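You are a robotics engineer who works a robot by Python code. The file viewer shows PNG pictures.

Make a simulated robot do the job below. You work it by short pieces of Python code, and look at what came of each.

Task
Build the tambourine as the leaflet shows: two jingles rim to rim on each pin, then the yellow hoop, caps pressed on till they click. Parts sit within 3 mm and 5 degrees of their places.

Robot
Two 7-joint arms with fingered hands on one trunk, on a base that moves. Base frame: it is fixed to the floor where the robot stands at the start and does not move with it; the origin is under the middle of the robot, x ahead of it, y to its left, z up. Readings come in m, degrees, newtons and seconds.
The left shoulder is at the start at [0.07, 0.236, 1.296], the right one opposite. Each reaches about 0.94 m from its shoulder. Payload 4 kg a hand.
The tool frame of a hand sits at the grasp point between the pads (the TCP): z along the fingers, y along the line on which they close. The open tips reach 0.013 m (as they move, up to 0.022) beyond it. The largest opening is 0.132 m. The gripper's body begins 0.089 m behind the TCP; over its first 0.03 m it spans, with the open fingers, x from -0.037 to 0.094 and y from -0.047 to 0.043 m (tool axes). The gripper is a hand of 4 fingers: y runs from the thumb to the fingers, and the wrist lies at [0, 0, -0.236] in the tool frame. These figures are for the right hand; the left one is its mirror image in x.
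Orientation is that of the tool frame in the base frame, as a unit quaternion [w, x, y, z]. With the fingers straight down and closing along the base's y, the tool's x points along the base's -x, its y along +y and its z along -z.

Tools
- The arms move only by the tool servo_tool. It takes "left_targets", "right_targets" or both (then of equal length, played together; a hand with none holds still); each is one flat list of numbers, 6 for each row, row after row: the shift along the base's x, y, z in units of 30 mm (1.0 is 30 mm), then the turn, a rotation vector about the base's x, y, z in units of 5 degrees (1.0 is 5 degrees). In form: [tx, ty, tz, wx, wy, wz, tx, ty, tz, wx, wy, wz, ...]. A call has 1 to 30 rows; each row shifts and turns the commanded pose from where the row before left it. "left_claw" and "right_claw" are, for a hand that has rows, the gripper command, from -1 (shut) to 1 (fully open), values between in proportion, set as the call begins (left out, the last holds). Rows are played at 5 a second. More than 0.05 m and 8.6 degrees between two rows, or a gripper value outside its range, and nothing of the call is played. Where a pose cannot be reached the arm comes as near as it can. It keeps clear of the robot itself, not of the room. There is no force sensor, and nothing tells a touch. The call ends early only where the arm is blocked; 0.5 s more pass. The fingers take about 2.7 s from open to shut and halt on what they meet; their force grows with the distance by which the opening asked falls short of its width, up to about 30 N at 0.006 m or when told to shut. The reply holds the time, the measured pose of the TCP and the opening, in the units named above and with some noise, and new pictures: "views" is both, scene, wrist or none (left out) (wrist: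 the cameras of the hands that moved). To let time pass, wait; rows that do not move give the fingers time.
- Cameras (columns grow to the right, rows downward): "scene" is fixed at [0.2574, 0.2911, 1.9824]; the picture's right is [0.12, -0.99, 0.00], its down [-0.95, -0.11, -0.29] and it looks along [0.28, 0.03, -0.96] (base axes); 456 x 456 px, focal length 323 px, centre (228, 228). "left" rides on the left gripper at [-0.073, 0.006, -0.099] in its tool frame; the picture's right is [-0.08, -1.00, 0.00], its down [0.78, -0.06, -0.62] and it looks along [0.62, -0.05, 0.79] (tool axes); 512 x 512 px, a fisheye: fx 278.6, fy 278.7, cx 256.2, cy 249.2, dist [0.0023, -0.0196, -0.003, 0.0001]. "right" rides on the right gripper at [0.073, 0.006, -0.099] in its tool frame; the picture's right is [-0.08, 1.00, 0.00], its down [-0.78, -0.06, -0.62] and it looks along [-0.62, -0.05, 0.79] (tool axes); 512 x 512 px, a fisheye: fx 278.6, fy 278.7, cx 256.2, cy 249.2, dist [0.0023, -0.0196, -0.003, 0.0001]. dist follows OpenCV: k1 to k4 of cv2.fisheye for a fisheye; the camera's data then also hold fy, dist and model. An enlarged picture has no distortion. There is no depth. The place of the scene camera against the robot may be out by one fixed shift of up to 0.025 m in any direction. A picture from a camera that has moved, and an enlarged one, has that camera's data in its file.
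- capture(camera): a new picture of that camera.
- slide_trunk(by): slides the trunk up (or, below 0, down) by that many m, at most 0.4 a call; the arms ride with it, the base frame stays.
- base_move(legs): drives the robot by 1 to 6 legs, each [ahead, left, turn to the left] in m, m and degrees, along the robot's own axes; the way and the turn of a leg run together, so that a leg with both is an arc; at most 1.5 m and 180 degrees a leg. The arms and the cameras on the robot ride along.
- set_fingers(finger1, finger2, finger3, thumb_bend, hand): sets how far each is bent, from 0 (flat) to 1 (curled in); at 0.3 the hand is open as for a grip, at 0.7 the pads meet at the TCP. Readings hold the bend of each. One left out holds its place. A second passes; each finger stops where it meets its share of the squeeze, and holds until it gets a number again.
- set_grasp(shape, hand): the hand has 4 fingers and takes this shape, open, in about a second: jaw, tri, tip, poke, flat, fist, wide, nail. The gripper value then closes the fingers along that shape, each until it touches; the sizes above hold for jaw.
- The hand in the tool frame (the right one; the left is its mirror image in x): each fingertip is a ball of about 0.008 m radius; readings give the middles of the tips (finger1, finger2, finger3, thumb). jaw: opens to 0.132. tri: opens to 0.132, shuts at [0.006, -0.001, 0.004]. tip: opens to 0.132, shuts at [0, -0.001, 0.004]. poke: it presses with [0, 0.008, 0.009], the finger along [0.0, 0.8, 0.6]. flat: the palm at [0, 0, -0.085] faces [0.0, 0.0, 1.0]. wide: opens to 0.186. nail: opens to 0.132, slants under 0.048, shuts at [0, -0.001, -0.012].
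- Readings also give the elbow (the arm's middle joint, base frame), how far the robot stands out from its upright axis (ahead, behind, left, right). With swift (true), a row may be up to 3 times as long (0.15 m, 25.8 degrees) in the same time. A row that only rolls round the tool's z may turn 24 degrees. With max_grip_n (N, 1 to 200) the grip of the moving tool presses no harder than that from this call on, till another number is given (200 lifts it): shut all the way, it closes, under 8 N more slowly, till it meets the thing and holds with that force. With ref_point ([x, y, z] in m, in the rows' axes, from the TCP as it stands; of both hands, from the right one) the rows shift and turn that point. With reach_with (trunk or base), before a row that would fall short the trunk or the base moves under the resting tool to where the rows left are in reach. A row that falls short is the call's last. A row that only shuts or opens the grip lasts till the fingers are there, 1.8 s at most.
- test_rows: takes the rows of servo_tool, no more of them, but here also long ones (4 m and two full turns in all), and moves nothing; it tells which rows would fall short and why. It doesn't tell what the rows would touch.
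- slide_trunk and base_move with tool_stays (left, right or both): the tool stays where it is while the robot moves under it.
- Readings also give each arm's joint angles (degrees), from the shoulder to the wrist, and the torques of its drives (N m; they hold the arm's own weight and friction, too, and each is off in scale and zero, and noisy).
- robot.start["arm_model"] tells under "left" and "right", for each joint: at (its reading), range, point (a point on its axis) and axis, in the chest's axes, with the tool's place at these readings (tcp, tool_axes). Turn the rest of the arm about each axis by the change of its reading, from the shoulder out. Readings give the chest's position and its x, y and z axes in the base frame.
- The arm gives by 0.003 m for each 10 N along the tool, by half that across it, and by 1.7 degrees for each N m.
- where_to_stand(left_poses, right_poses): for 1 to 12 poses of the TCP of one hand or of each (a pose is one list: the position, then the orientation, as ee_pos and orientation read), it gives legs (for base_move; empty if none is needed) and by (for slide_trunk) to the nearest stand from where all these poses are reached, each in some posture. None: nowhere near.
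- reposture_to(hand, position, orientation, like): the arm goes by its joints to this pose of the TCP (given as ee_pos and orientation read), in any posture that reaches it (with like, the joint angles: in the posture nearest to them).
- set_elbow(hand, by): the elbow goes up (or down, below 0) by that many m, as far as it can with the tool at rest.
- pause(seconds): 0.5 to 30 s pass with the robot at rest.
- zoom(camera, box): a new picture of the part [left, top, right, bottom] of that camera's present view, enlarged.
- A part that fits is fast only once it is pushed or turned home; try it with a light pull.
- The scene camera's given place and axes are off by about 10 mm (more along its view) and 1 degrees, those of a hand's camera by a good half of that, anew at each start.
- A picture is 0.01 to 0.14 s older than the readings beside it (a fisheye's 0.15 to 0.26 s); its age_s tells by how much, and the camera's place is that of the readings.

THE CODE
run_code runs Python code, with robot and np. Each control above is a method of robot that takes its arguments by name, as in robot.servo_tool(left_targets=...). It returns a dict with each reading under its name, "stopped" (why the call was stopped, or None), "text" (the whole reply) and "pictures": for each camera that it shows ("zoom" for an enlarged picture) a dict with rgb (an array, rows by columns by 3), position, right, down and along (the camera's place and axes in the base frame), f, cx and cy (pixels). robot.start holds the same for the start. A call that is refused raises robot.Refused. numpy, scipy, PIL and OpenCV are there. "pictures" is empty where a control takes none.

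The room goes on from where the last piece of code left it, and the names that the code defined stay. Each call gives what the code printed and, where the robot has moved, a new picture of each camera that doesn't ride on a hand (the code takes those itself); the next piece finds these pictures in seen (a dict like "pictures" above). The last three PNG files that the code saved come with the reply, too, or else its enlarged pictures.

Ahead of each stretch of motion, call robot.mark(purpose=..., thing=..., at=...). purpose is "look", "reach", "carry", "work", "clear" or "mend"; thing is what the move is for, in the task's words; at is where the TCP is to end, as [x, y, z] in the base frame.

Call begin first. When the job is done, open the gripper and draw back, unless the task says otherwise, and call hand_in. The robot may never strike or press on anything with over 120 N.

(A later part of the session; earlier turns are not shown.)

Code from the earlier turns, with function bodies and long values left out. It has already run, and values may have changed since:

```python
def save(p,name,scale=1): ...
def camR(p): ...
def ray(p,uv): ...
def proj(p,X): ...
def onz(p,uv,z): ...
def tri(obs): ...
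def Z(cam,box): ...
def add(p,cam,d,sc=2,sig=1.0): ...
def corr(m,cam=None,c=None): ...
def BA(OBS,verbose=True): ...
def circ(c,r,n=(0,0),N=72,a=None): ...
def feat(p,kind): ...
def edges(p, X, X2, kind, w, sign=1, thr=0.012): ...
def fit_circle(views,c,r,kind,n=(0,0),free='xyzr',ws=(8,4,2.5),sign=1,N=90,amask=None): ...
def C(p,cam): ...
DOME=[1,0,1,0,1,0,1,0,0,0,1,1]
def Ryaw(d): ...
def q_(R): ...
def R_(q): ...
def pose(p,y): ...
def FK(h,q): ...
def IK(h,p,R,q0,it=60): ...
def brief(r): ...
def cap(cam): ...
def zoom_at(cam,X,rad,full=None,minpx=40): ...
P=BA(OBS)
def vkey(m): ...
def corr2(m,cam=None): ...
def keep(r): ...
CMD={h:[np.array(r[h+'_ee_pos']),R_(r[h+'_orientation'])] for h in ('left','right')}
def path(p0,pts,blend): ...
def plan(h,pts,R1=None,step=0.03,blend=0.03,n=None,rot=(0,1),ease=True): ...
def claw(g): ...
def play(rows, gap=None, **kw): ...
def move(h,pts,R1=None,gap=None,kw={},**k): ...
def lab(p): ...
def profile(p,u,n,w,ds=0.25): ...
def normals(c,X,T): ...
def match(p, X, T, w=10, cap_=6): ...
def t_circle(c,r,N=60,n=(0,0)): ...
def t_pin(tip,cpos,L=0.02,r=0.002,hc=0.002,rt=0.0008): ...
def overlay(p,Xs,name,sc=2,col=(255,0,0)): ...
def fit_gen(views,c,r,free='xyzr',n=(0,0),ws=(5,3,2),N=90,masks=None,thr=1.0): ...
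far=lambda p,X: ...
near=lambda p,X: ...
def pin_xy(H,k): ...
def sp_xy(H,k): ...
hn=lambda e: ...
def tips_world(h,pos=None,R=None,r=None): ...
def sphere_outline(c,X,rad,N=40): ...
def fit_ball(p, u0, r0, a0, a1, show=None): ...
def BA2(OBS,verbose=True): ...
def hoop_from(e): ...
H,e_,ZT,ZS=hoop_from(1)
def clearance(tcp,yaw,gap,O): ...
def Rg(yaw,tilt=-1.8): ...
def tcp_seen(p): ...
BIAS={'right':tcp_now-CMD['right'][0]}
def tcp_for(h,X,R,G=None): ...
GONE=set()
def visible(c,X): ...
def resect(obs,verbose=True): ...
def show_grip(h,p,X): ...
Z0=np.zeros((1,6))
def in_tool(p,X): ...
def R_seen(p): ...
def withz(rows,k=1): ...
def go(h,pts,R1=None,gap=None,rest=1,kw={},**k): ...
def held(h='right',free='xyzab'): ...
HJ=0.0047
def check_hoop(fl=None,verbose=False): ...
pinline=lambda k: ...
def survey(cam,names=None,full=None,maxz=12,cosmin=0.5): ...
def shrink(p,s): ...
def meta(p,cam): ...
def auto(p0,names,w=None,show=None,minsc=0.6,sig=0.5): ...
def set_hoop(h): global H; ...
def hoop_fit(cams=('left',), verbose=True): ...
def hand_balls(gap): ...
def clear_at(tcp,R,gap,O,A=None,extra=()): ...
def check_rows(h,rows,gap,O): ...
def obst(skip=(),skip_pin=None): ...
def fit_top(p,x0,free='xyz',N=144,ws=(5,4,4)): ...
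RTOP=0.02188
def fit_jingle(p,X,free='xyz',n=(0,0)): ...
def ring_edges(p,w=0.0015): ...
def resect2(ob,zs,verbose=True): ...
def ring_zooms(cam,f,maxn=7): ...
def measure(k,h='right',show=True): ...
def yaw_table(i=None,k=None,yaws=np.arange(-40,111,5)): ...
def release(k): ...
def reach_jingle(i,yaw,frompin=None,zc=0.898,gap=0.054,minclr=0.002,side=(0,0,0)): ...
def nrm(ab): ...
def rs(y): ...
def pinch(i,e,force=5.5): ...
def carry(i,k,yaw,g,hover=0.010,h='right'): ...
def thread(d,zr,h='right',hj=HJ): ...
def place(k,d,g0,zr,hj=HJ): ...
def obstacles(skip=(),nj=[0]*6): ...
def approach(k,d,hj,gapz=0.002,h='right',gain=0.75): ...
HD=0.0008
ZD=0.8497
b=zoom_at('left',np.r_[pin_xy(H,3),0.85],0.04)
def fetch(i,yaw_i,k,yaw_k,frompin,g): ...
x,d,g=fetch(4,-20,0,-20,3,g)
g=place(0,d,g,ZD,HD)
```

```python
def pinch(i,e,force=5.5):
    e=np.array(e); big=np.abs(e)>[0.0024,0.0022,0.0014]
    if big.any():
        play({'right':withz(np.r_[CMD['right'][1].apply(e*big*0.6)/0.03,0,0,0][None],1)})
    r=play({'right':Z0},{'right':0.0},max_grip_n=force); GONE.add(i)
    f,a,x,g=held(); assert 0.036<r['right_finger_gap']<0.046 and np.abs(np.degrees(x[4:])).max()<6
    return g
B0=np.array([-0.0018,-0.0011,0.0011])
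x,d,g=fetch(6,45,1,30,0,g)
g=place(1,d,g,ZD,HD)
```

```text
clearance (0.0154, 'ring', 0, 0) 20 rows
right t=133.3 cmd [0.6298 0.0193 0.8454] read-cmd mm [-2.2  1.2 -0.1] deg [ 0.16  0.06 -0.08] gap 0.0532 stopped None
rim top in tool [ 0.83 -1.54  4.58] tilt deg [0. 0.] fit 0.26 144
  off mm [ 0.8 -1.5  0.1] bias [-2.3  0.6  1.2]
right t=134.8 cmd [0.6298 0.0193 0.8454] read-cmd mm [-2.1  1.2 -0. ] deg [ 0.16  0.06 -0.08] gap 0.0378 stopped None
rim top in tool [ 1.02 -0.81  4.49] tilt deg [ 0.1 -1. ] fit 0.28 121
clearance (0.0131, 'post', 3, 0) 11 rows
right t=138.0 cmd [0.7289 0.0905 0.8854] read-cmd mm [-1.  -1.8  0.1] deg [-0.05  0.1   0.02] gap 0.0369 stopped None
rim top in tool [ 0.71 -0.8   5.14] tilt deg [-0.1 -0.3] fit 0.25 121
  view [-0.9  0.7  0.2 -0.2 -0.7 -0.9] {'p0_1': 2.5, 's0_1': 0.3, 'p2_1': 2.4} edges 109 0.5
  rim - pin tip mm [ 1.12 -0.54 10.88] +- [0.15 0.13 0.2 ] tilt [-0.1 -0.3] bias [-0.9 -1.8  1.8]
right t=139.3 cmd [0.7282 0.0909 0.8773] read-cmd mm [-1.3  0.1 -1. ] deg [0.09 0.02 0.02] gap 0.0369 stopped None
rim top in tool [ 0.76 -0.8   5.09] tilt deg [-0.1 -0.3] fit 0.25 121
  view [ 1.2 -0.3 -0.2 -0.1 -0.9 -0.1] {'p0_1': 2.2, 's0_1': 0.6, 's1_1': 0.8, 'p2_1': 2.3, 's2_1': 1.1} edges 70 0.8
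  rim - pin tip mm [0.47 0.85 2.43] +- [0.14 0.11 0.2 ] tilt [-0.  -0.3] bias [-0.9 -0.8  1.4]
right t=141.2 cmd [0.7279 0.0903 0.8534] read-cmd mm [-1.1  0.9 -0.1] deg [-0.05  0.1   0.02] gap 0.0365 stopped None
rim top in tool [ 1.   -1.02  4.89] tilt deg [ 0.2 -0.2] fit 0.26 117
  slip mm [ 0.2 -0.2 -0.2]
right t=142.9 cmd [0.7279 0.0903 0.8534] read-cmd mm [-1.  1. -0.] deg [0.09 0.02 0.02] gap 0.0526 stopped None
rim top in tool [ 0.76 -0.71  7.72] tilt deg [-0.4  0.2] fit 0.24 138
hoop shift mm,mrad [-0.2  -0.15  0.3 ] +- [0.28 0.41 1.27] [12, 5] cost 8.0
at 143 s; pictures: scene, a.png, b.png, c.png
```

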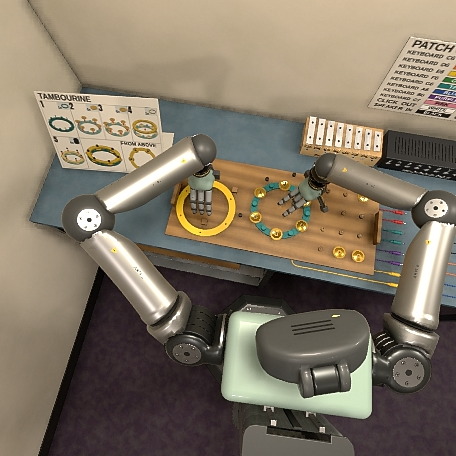

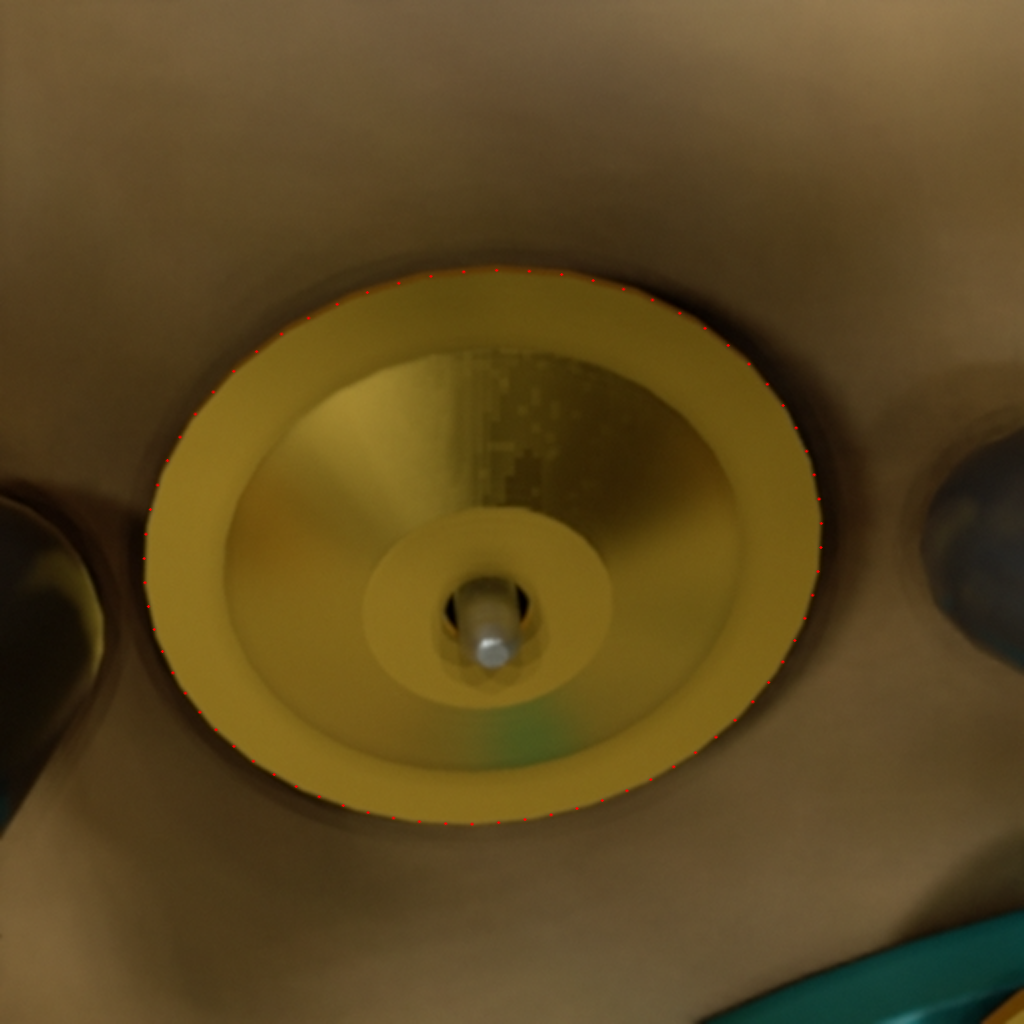

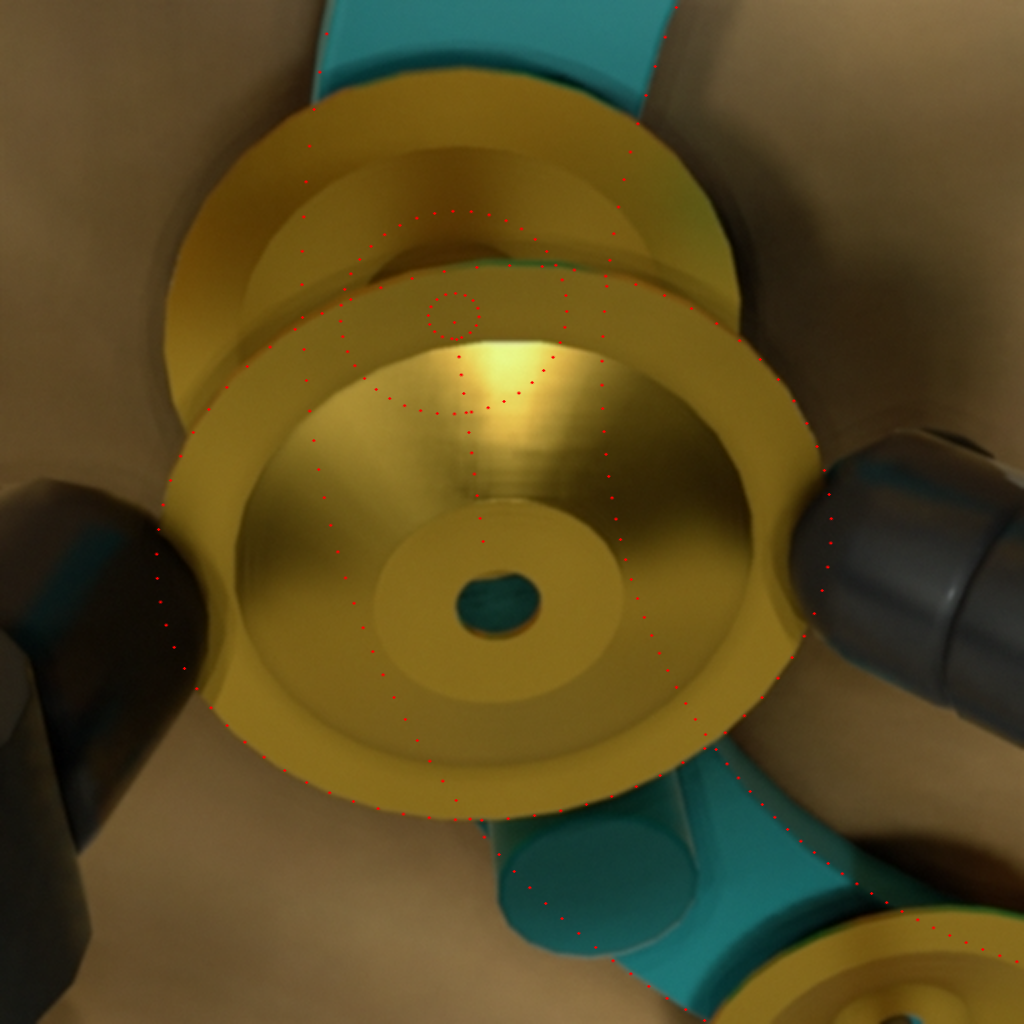

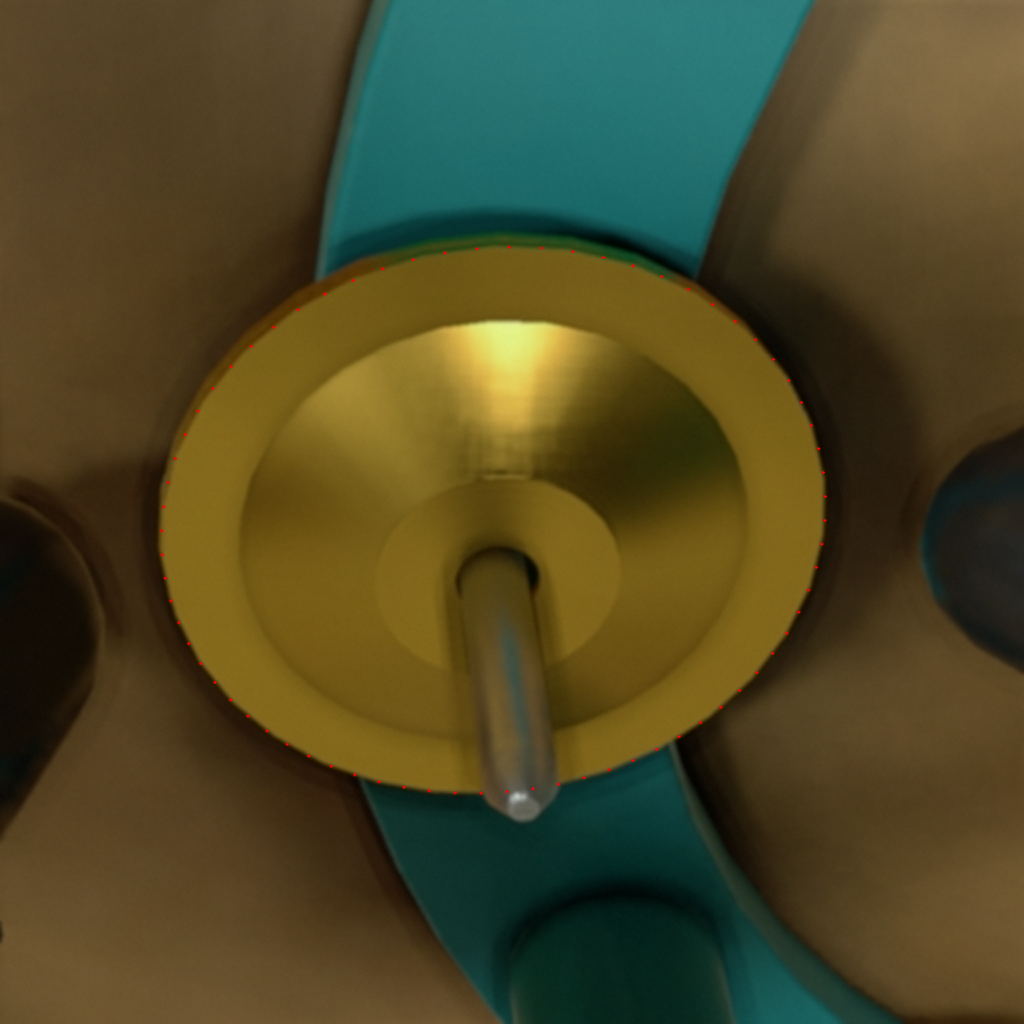

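```python
x,d,g=fetch(10,48,4,50,1,g)
g=place(4,d,g,ZD,HD)
```

```text
clearance (0.0169, 'ring', 3, 0) 12 rows
right t=146.1 cmd [ 0.5486 -0.0399  0.8453] read-cmd mm [-0.1 -0.3 -1. ] deg [ 0.29 -0.17  0.05] gap 0.0526 stopped None
rim top in tool [ 1.22 -0.57  5.16] tilt deg [0. 0.] fit 0.26 144
  off mm [ 1.2 -0.6  0.7] bias [-1.4  0.2  1.8]
right t=147.6 cmd [ 0.5486 -0.0399  0.8453] read-cmd mm [-0.3 -0.3 -0.6] deg [ 0.29 -0.17  0.05] gap 0.0385 stopped None
rim top in tool [ 1.37 -1.01  4.03] tilt deg [ 0.7 -0. ] fit 0.26 121
clearance (0.0131, 'post', 3, 0) 18 rows
right t=152.8 cmd [0.6456 0.2686 0.885 ] read-cmd mm [-2.  -0.9  0.6] deg [-0.24  0.18  0.06] gap 0.0377 stopped None
rim top in tool [ 1.05 -0.74  4.36] tilt deg [-1.3 -0.2] fit 0.25 118
  view [ 2.4 -0.1  0.1  1.4  0.6 -0.3] {'p5_1': 1.1, 's4_1': 3.9, 's2_1': 0.2, 'p2_1': 0.5} edges 87 0.7
  rim - pin tip mm [ 0.3   0.16 11.74] +- [0.17 0.14 0.23] tilt [-1.1 -0.2] bias [-1.5 -1.4  2.3]
right t=154.1 cmd [0.6454 0.2685 0.876 ] read-cmd mm [ 0.  -0.4  0.2] deg [-0.24  0.18  0.06] gap 0.0377 stopped None
rim top in tool [ 1.1  -0.75  4.28] tilt deg [-1.2 -0.1] fit 0.26 117
  view [-0.2 -1.5 -2.   1.8 -1.  -0. ] {'s4_1': 0.8, 'p2_1': 0.7} edges 86 0.4
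  rim - pin tip mm [ 0.64 -0.09  2.16] +- [0.15 0.16 0.27] tilt [-1.2 -0.2] bias [-0.9 -1.5  1.6]
right t=156.0 cmd [0.645  0.2686 0.8524] read-cmd mm [-1.3 -0.2  0.1] deg [-0.24  0.18  0.06] gap 0.0376 stopped None
rim top in tool [ 1.27 -0.87  4.44] tilt deg [-0.3 -0.9] fit 0.27 117
  slip mm [ 0.2 -0.1  0.2]
right t=157.7 cmd [0.645  0.2686 0.8524] read-cmd mm [-1.3 -0.3  0.2] deg [-0.24  0.18  0.06] gap 0.0526 stopped None
rim top in tool [ 2.24 -0.91  6.66] tilt deg [ 1.7 -1.1] fit 0.47 138
hoop shift mm,mrad [-0.24 -0.28 -1.73] +- [0.34 0.46 1.41] [7, 4] cost 4.8
at 158 s; pictures: scene, a.png, b.png, c.png
```

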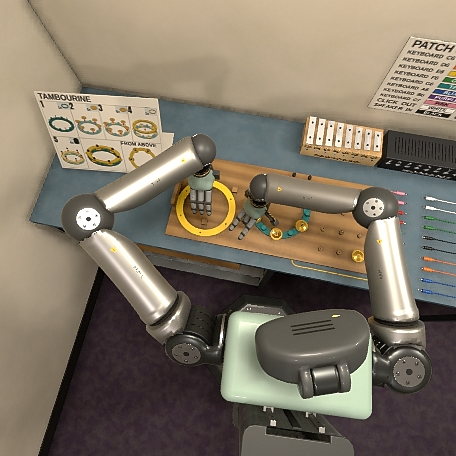

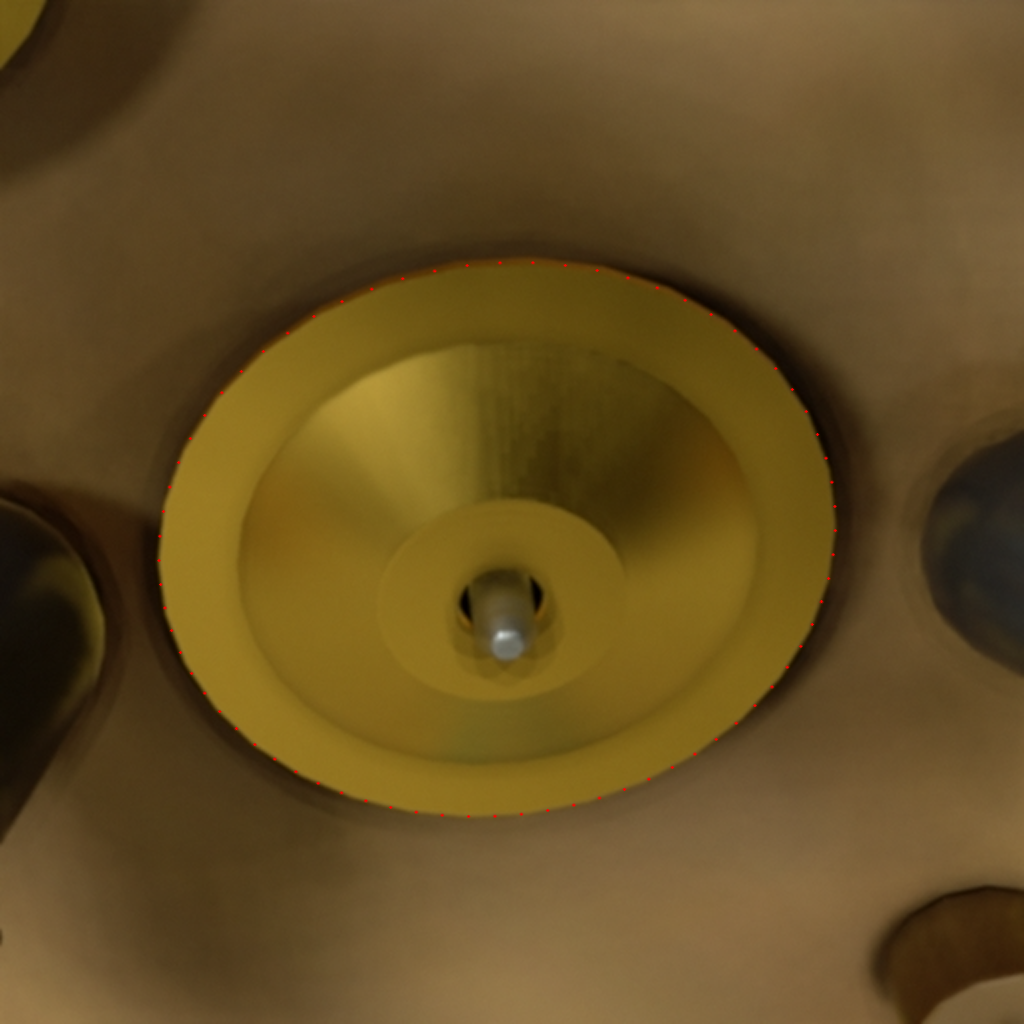

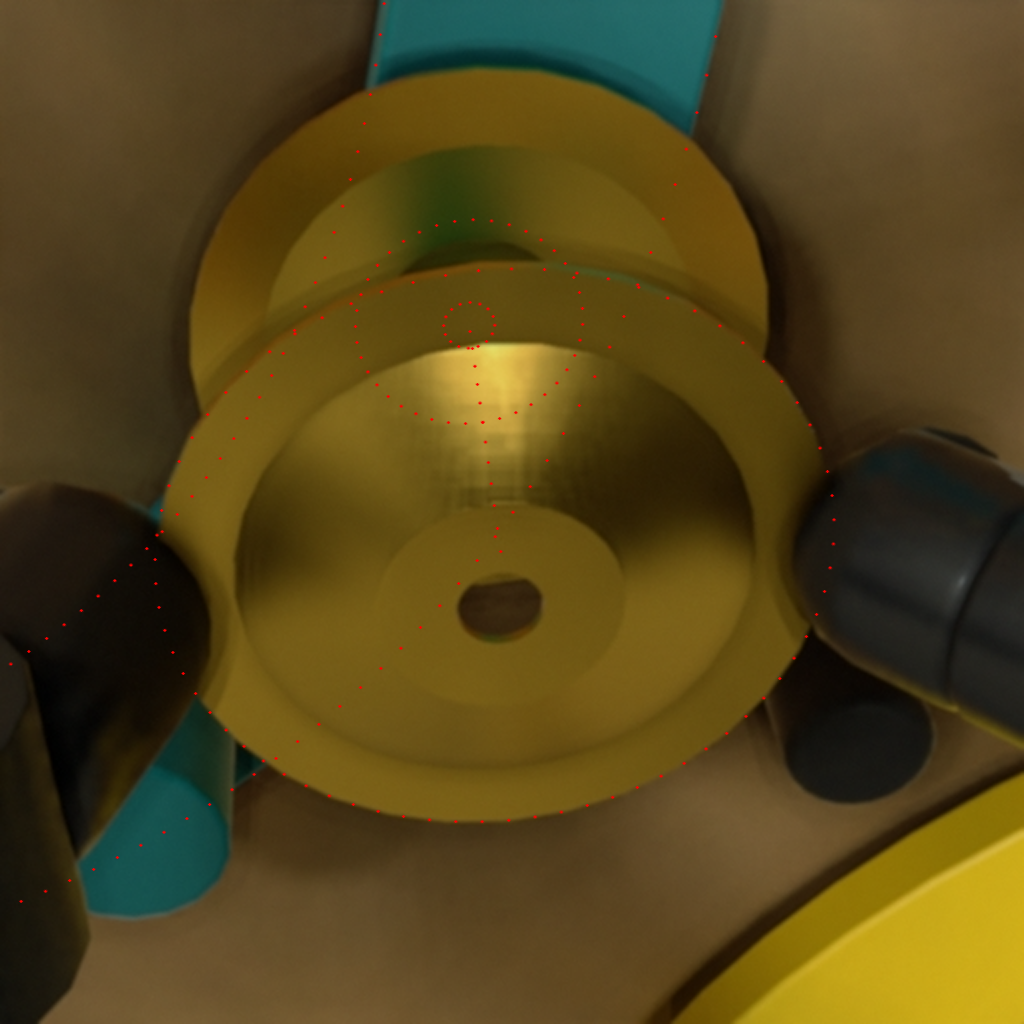

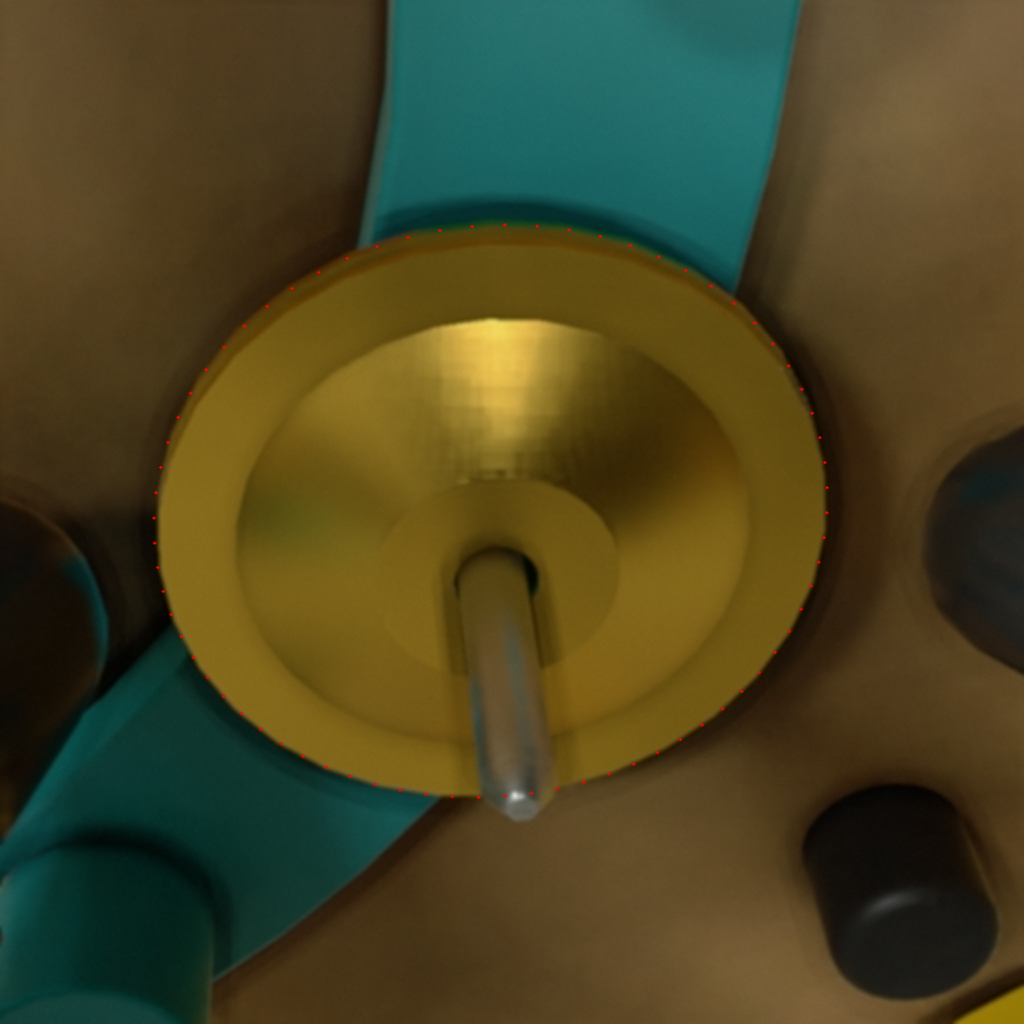

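```python
B0=np.array([-0.0015,-0.0008,0.0015])
x,d,g=fetch(11,68,5,75,4,g)
g=place(5,d,g,ZD,HD)
```

```text
clearance (0.0113, 'ring', 3, 0) 18 rows
right t=162.7 cmd [ 0.5426 -0.106   0.845 ] read-cmd mm [-0.1 -1.6  0.6] deg [ 0.08  0.08 -0.18] gap 0.0532 stopped None
rim top in tool [-0.76  0.29  4.44] tilt deg [0. 0.] fit 0.26 144
  off mm [-0.8  0.3 -0.1] bias [-1.5 -1.6  1.4]
right t=164.2 cmd [ 0.5426 -0.106   0.845 ] read-cmd mm [-0.2 -1.5  0.5] deg [ 0.08  0.08 -0.18] gap 0.037 stopped None
rim top in tool [ 0.27 -0.33  4.66] tilt deg [0.2 0.3] fit 0.26 119
clearance (0.0131, 'post', 3, 0) 17 rows
right t=169.2 cmd [0.5885 0.1866 0.8852] read-cmd mm [-0.6 -0.9 -0.9] deg [ 0.18  0.06 -0.12] gap 0.0362 stopped None
rim top in tool [ 0.05 -0.51  4.75] tilt deg [-0.3  1.1] fit 0.26 114
  view [ 2.5  0.1 -0.9  1.5  0.4 -0.5] {'p0_1': 1.9, 's0_1': 1.9, 's5_1': 0.7, 'p4_1': 0.5, 'p2_1': 0.6, 's2_1': 0.9} edges 110 0.7
  rim - pin tip mm [ 0.55 -0.6  10.84] +- [0.12 0.15 0.19] tilt [-0.2  1.1] bias [-1.2 -1.6  1.6]
right t=170.5 cmd [0.5882 0.187  0.8771] read-cmd mm [-0.8  0.4 -0.1] deg [ 0.18  0.06 -0.12] gap 0.0358 stopped None
rim top in tool [0.04 0.04 4.81] tilt deg [-0.4 -0.3] fit 0.25 115
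  view [ 2.7  0.6 -0.6  0.6  0.8 -0.3] {'p0_1': 1.9, 's5_1': 0.8, 's4_1': 2.6, 'p4_1': 1.0, 's3_1': 1.0, 'p2_1': 0.3, 's2_1': 0.1} edges 113 0.5
  rim - pin tip mm [-0.14 -0.05  2.86] +- [0.1  0.14 0.17] tilt [-0.3 -0.3] bias [-1.  -1.6  1.8]
right t=172.4 cmd [0.5883 0.187  0.8528] read-cmd mm [-1.5 -0.5 -0.7] deg [ 0.18  0.06 -0.12] gap 0.0358 stopped None
rim top in tool [ 0.49 -0.03  4.23] tilt deg [-0.6 -0. ] fit 0.43 112
  slip mm [ 0.5 -0.1 -0.6]
right t=174.1 cmd [0.5883 0.187  0.8528] read-cmd mm [-1.1 -0.8  0.2] deg [ 0.18  0.06 -0.12] gap 0.0537 stopped None
rim top in tool [ 0.28 -0.08  7.2 ] tilt deg [0.4 0.2] fit 0.28 134
hoop shift mm,mrad [ 0.14 -0.17  0.77] +- [0.33 0.45 1.2 ] [10, 6] cost 7.7
at 174 s; pictures: scene, a.png, b.png, c.png
```

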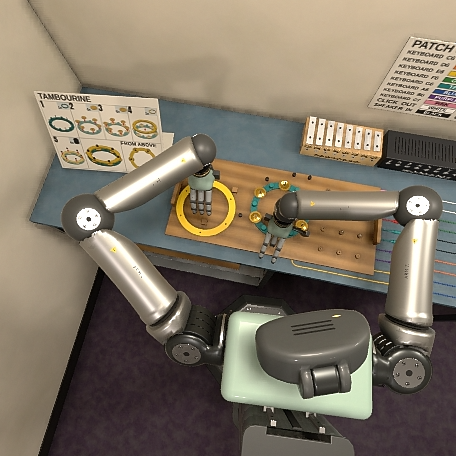

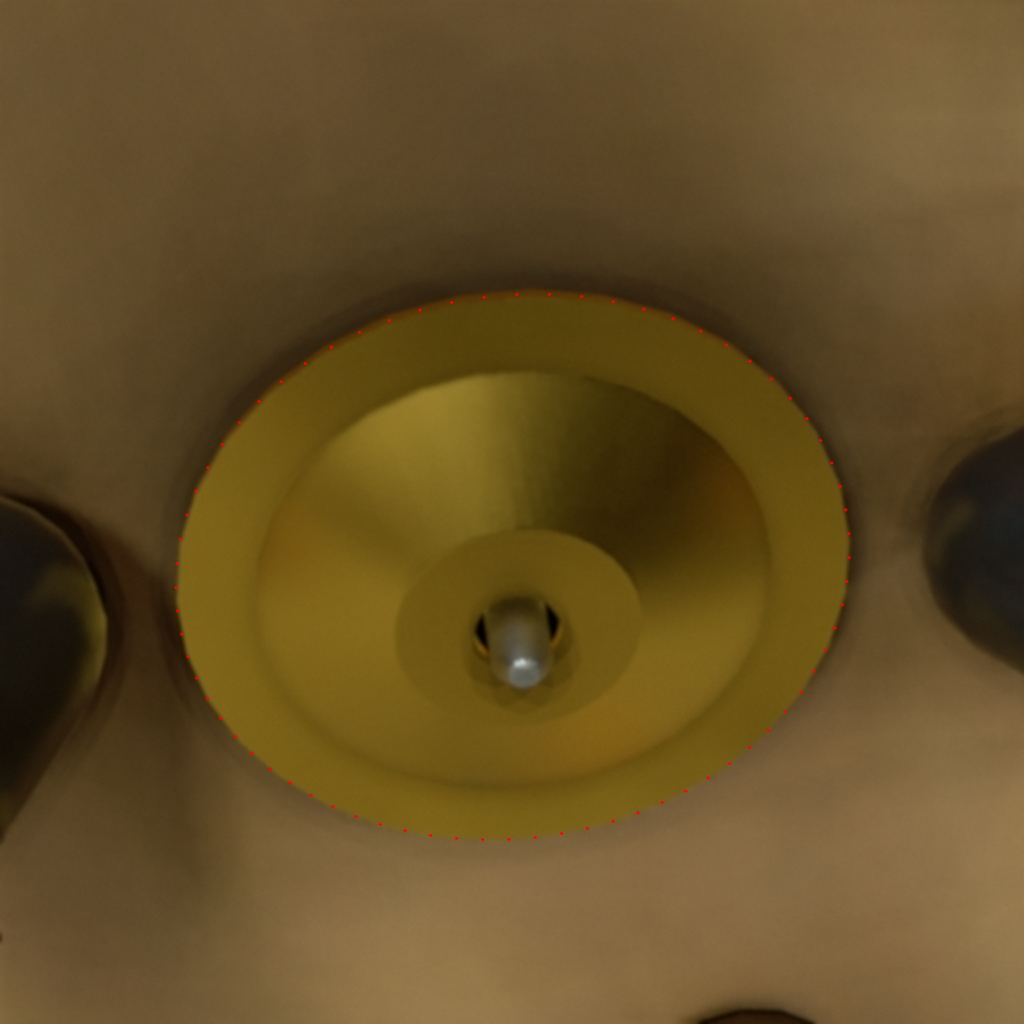

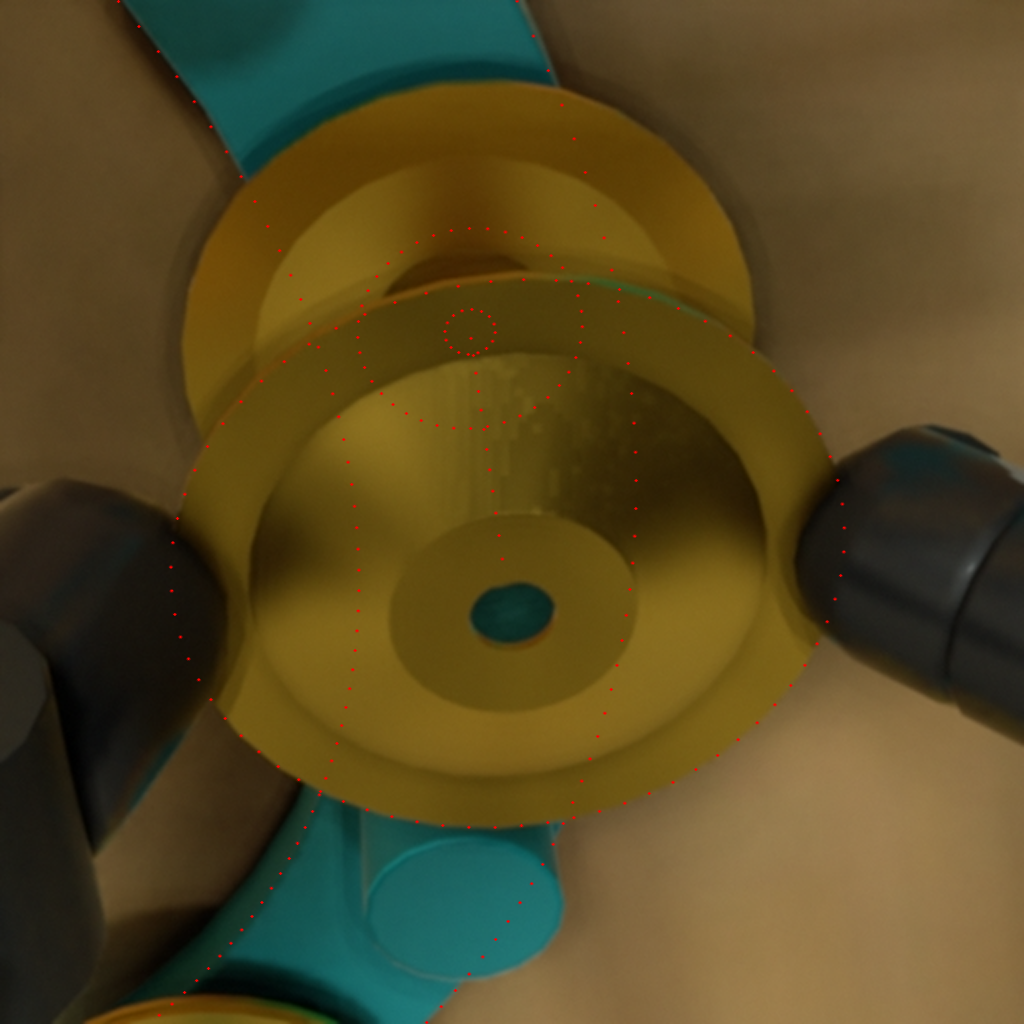

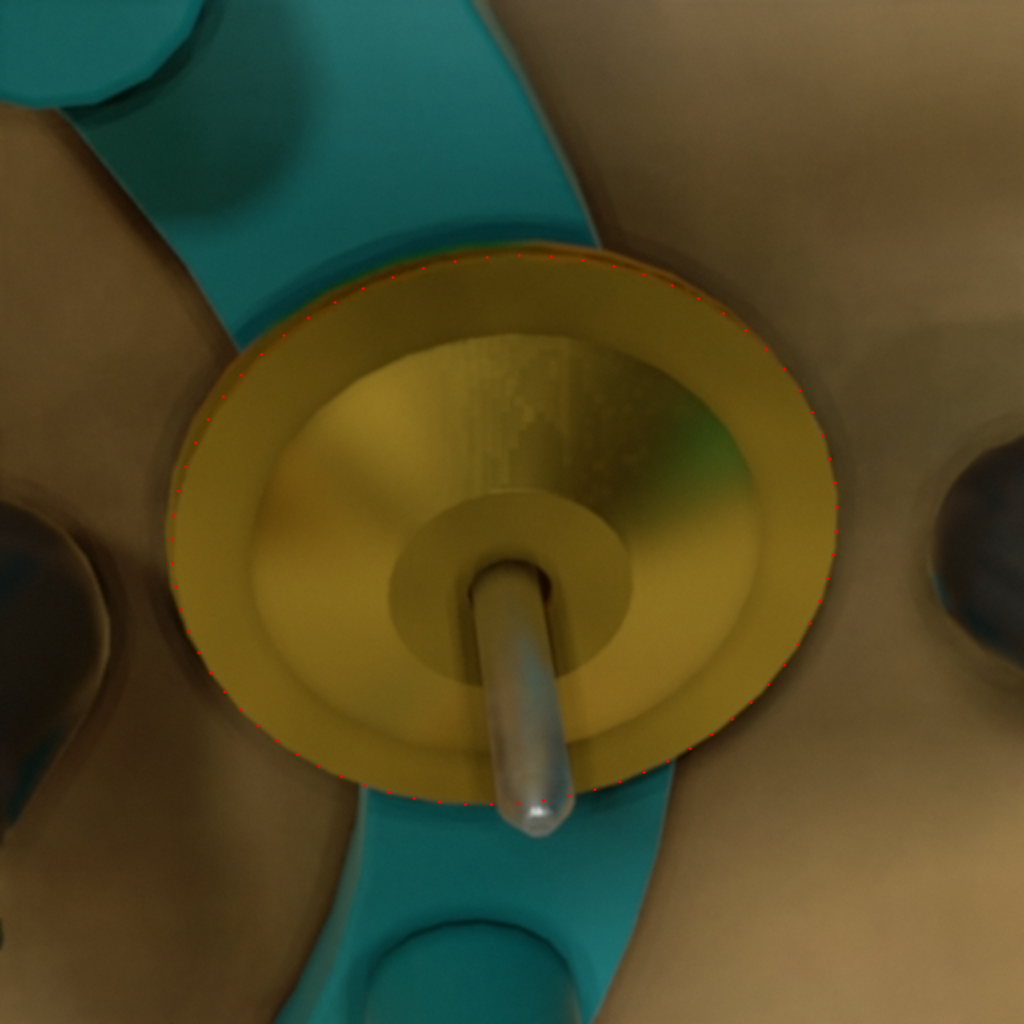

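```python
e=reach_jingle(2,82,5,side=(0,g[1],0))
assert np.all(np.abs(e)<[0.0026,0.0024,0.0016])
r=play({'right':Z0},{'right':0.0},max_grip_n=5); GONE.add(2); f,a,x,g=held(); assert r['right_finger_gap']>0.0355
x,d,g=carry(2,2,80,g); assert np.abs(d[:2]).max()<0.004
x,d,g=approach(2,d,HD,gain=0.6)
g=place(2,d,g,ZD,HD)
```

```text
clearance (0.0138, 'peg', 2, 16) 17 rows
right t=178.9 cmd [ 0.7694 -0.1255  0.8449] read-cmd mm [ 0.7 -1.4  1. ] deg [ 0.05  0.15 -0.03] gap 0.0539 stopped None
rim top in tool [-0.75  0.01  4.93] tilt deg [0. 0.] fit 0.26 144
  off mm [-0.7  0.   0.4] bias [-1.6 -1.5  1.9]
right t=180.4 cmd [ 0.7694 -0.1255  0.8449] read-cmd mm [ 0.6 -1.3  1.1] deg [ 0.05  0.15 -0.03] gap 0.0391 stopped None
rim top in tool [0.72 0.39 5.12] tilt deg [ 0.3 -0.7] fit 0.26 127
clearance (0.0131, 'post', 3, 0) 17 rows
right t=185.6 cmd [0.7846 0.1693 0.8856] read-cmd mm [-1.1  0.6  0.7] deg [ 0.02  0.15 -0.07] gap 0.0 stopped None
Traceback (most recent call last):
  File "code74", line 5, in <module>
    x,d,g=carry(2,2,80,g); assert np.abs(d[:2]).max()<0.004
          ~~~~~^^^^^^^^^^
  File "code66", line 19, in carry
    r=play({h:withz(rows,min(4,30-len(rows)))}); assert r['right_finger_gap']>0.036
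                                                        ^^^^^^^^^^^^^^^^^^^^^^^^^^^
AssertionError
at 186 s; pictures: scene, a.png
```

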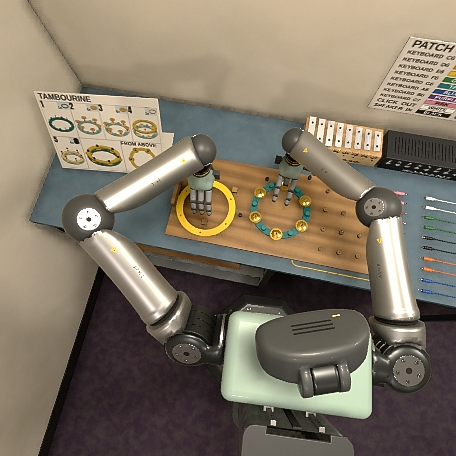

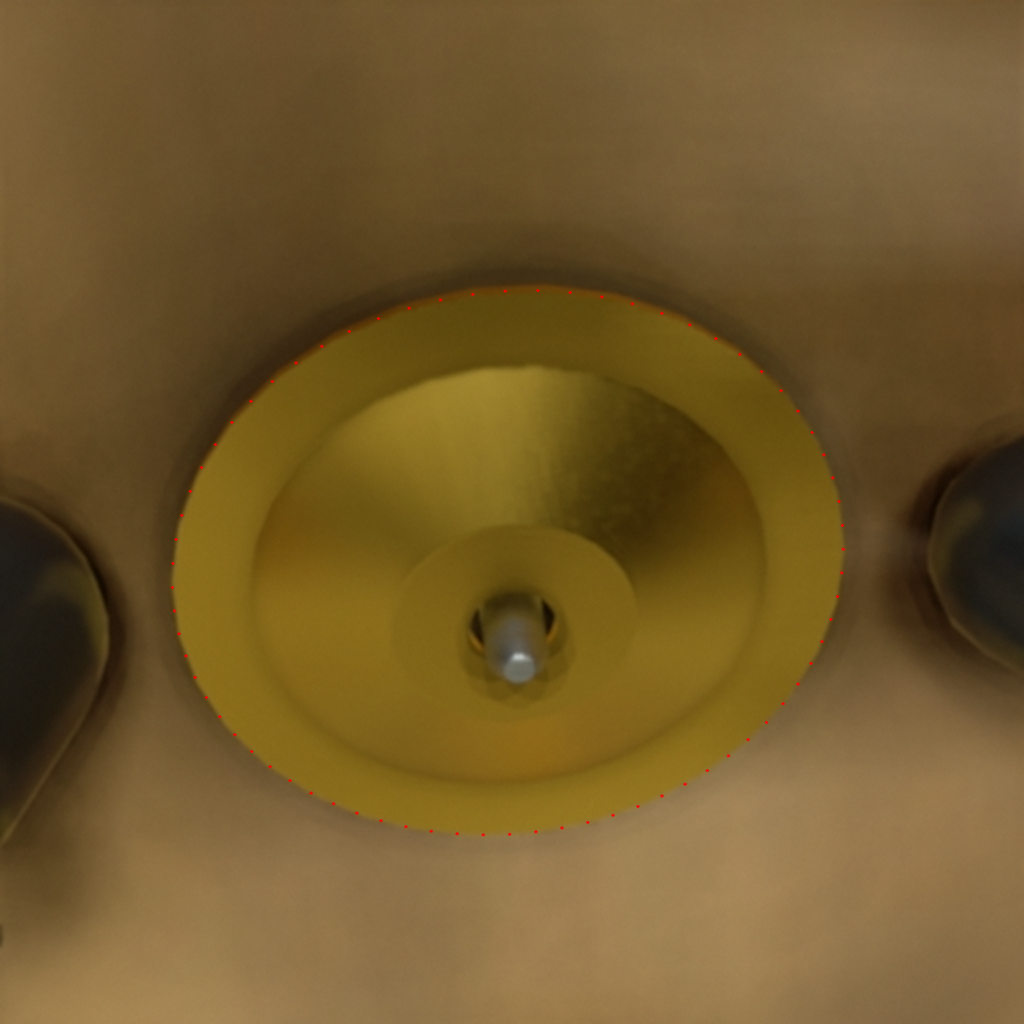

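```python
S=Z('scene',[270,130,420,280]); save(S,'a.png',2)
save(cap('right'),'b.png',2)
b=zoom_at('left',[0.72,0.03,0.85],0.2); save(b,'c.png',2)
```

```text
at 186 s; pictures: a.png, b.png, c.png
```

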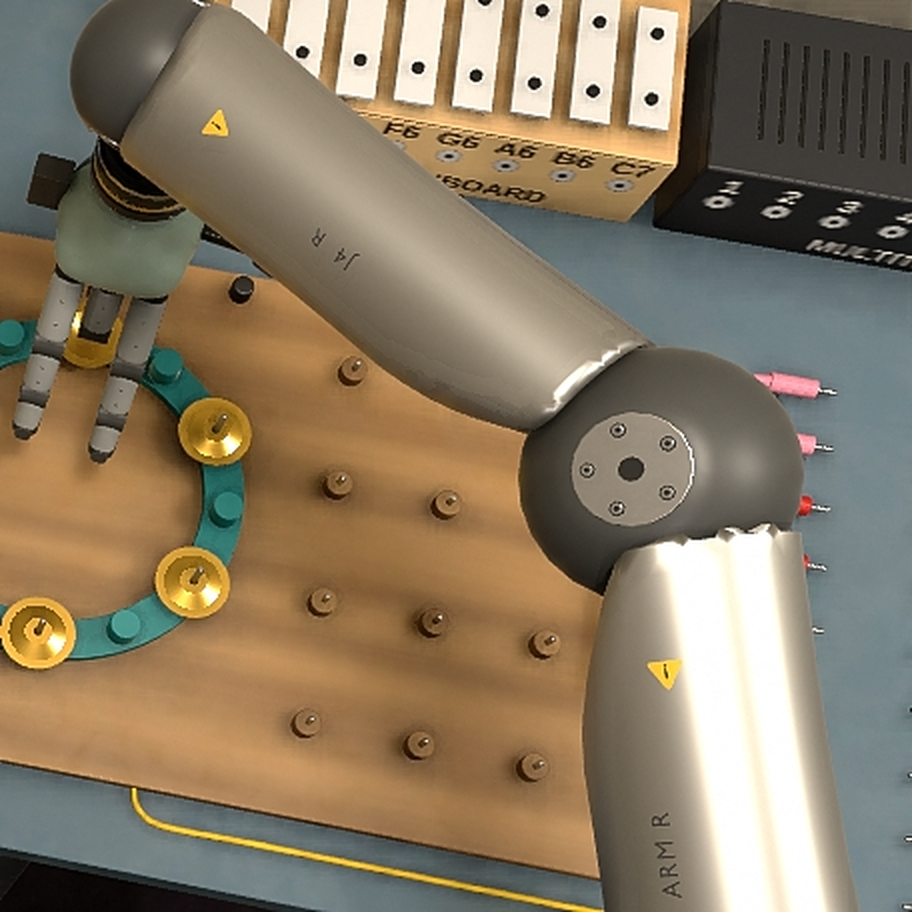

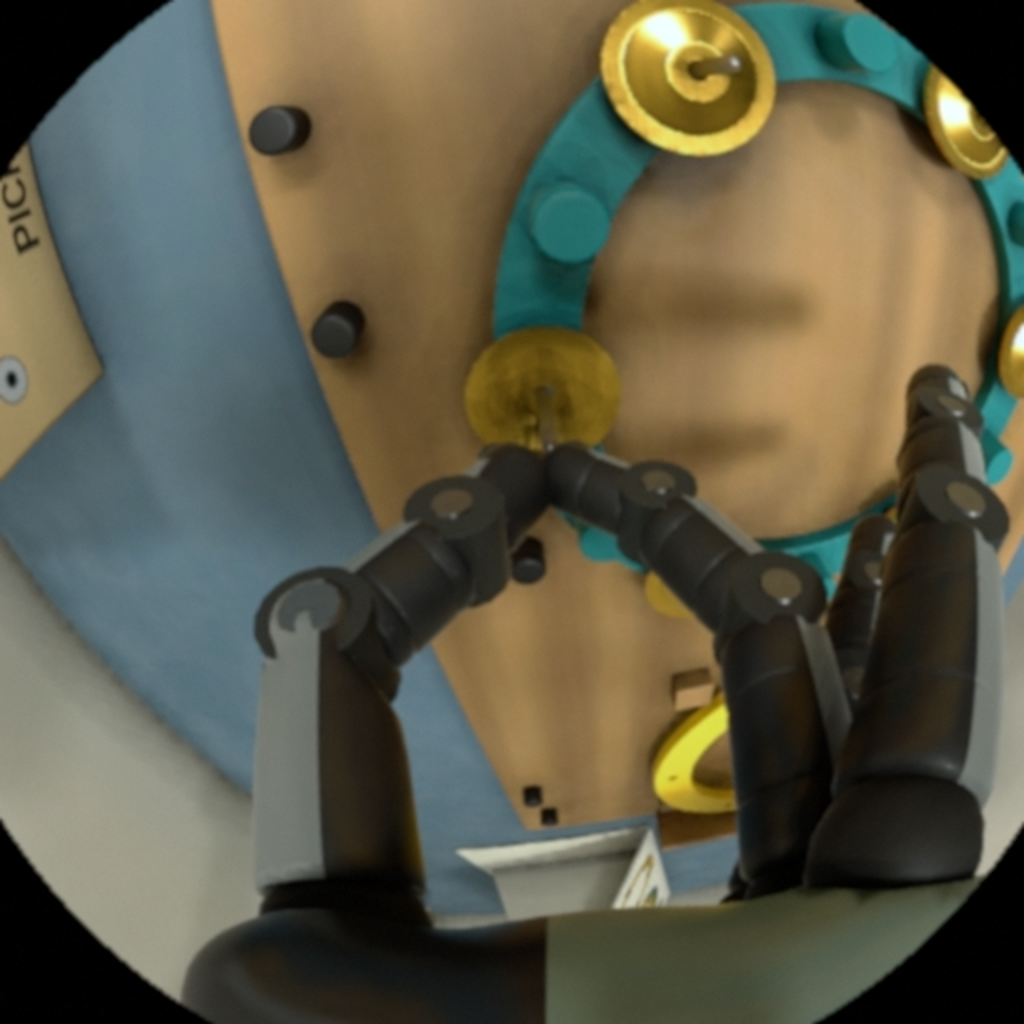

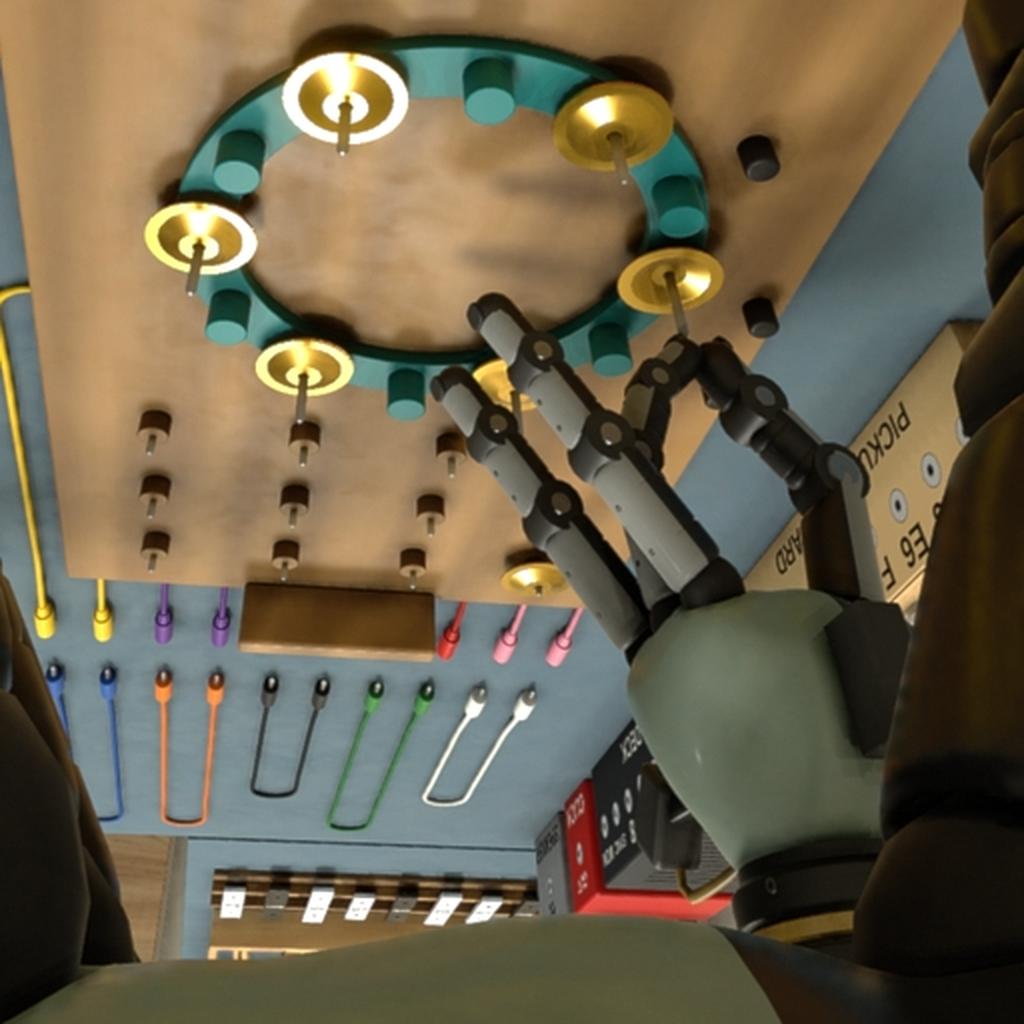

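```python
GONE.discard(2)
b=zoom_at('left',P['r2'],0.04); save(b,'b.png',2)
GP=np.array([0,0,0.0038]); B0=np.array([-0.0016,-0.0013,0.0017])
BIAS['right']=B0.copy(); R=Rg(82); T=tcp_for('right',P['r2'],R,GP); p0=CMD['right'][0]
rows=plan('right',[np.r_[p0[:2],0.905],np.r_[T[:2],0.9],T],R,step=0.04,blend=0.014,rot=(0.15,0.82))
print(check_rows('right',rows,0.053,obst([2])))
robot.mark(purpose='mend',thing='upper jingle left on its peg',at=list(map(float,T)))
play({'right':withz(rows,3)},{'right':0.054})
f,a,x,g=held(); e=g+[0,0,0.0004]-GP; print(e*1000); overlay(a,[circ(x[:3],RTOP,x[4:])],'a.png')
```

```text
(0.0133, 'peg', 2, 13)
right t=189.1 cmd [ 0.7694 -0.125   0.8436] read-cmd mm [-0.7 -2.3  1.1] deg [ 0.09 -0.42 -0.12] gap 0.0541 stopped None
rim top in tool [-1.29 -0.68  3.8 ] tilt deg [-0.2 -0. ] fit 0.24 144
[-1.2864 -0.6777  0.405 ]
at 189 s; pictures: scene, b.png, a.png
```

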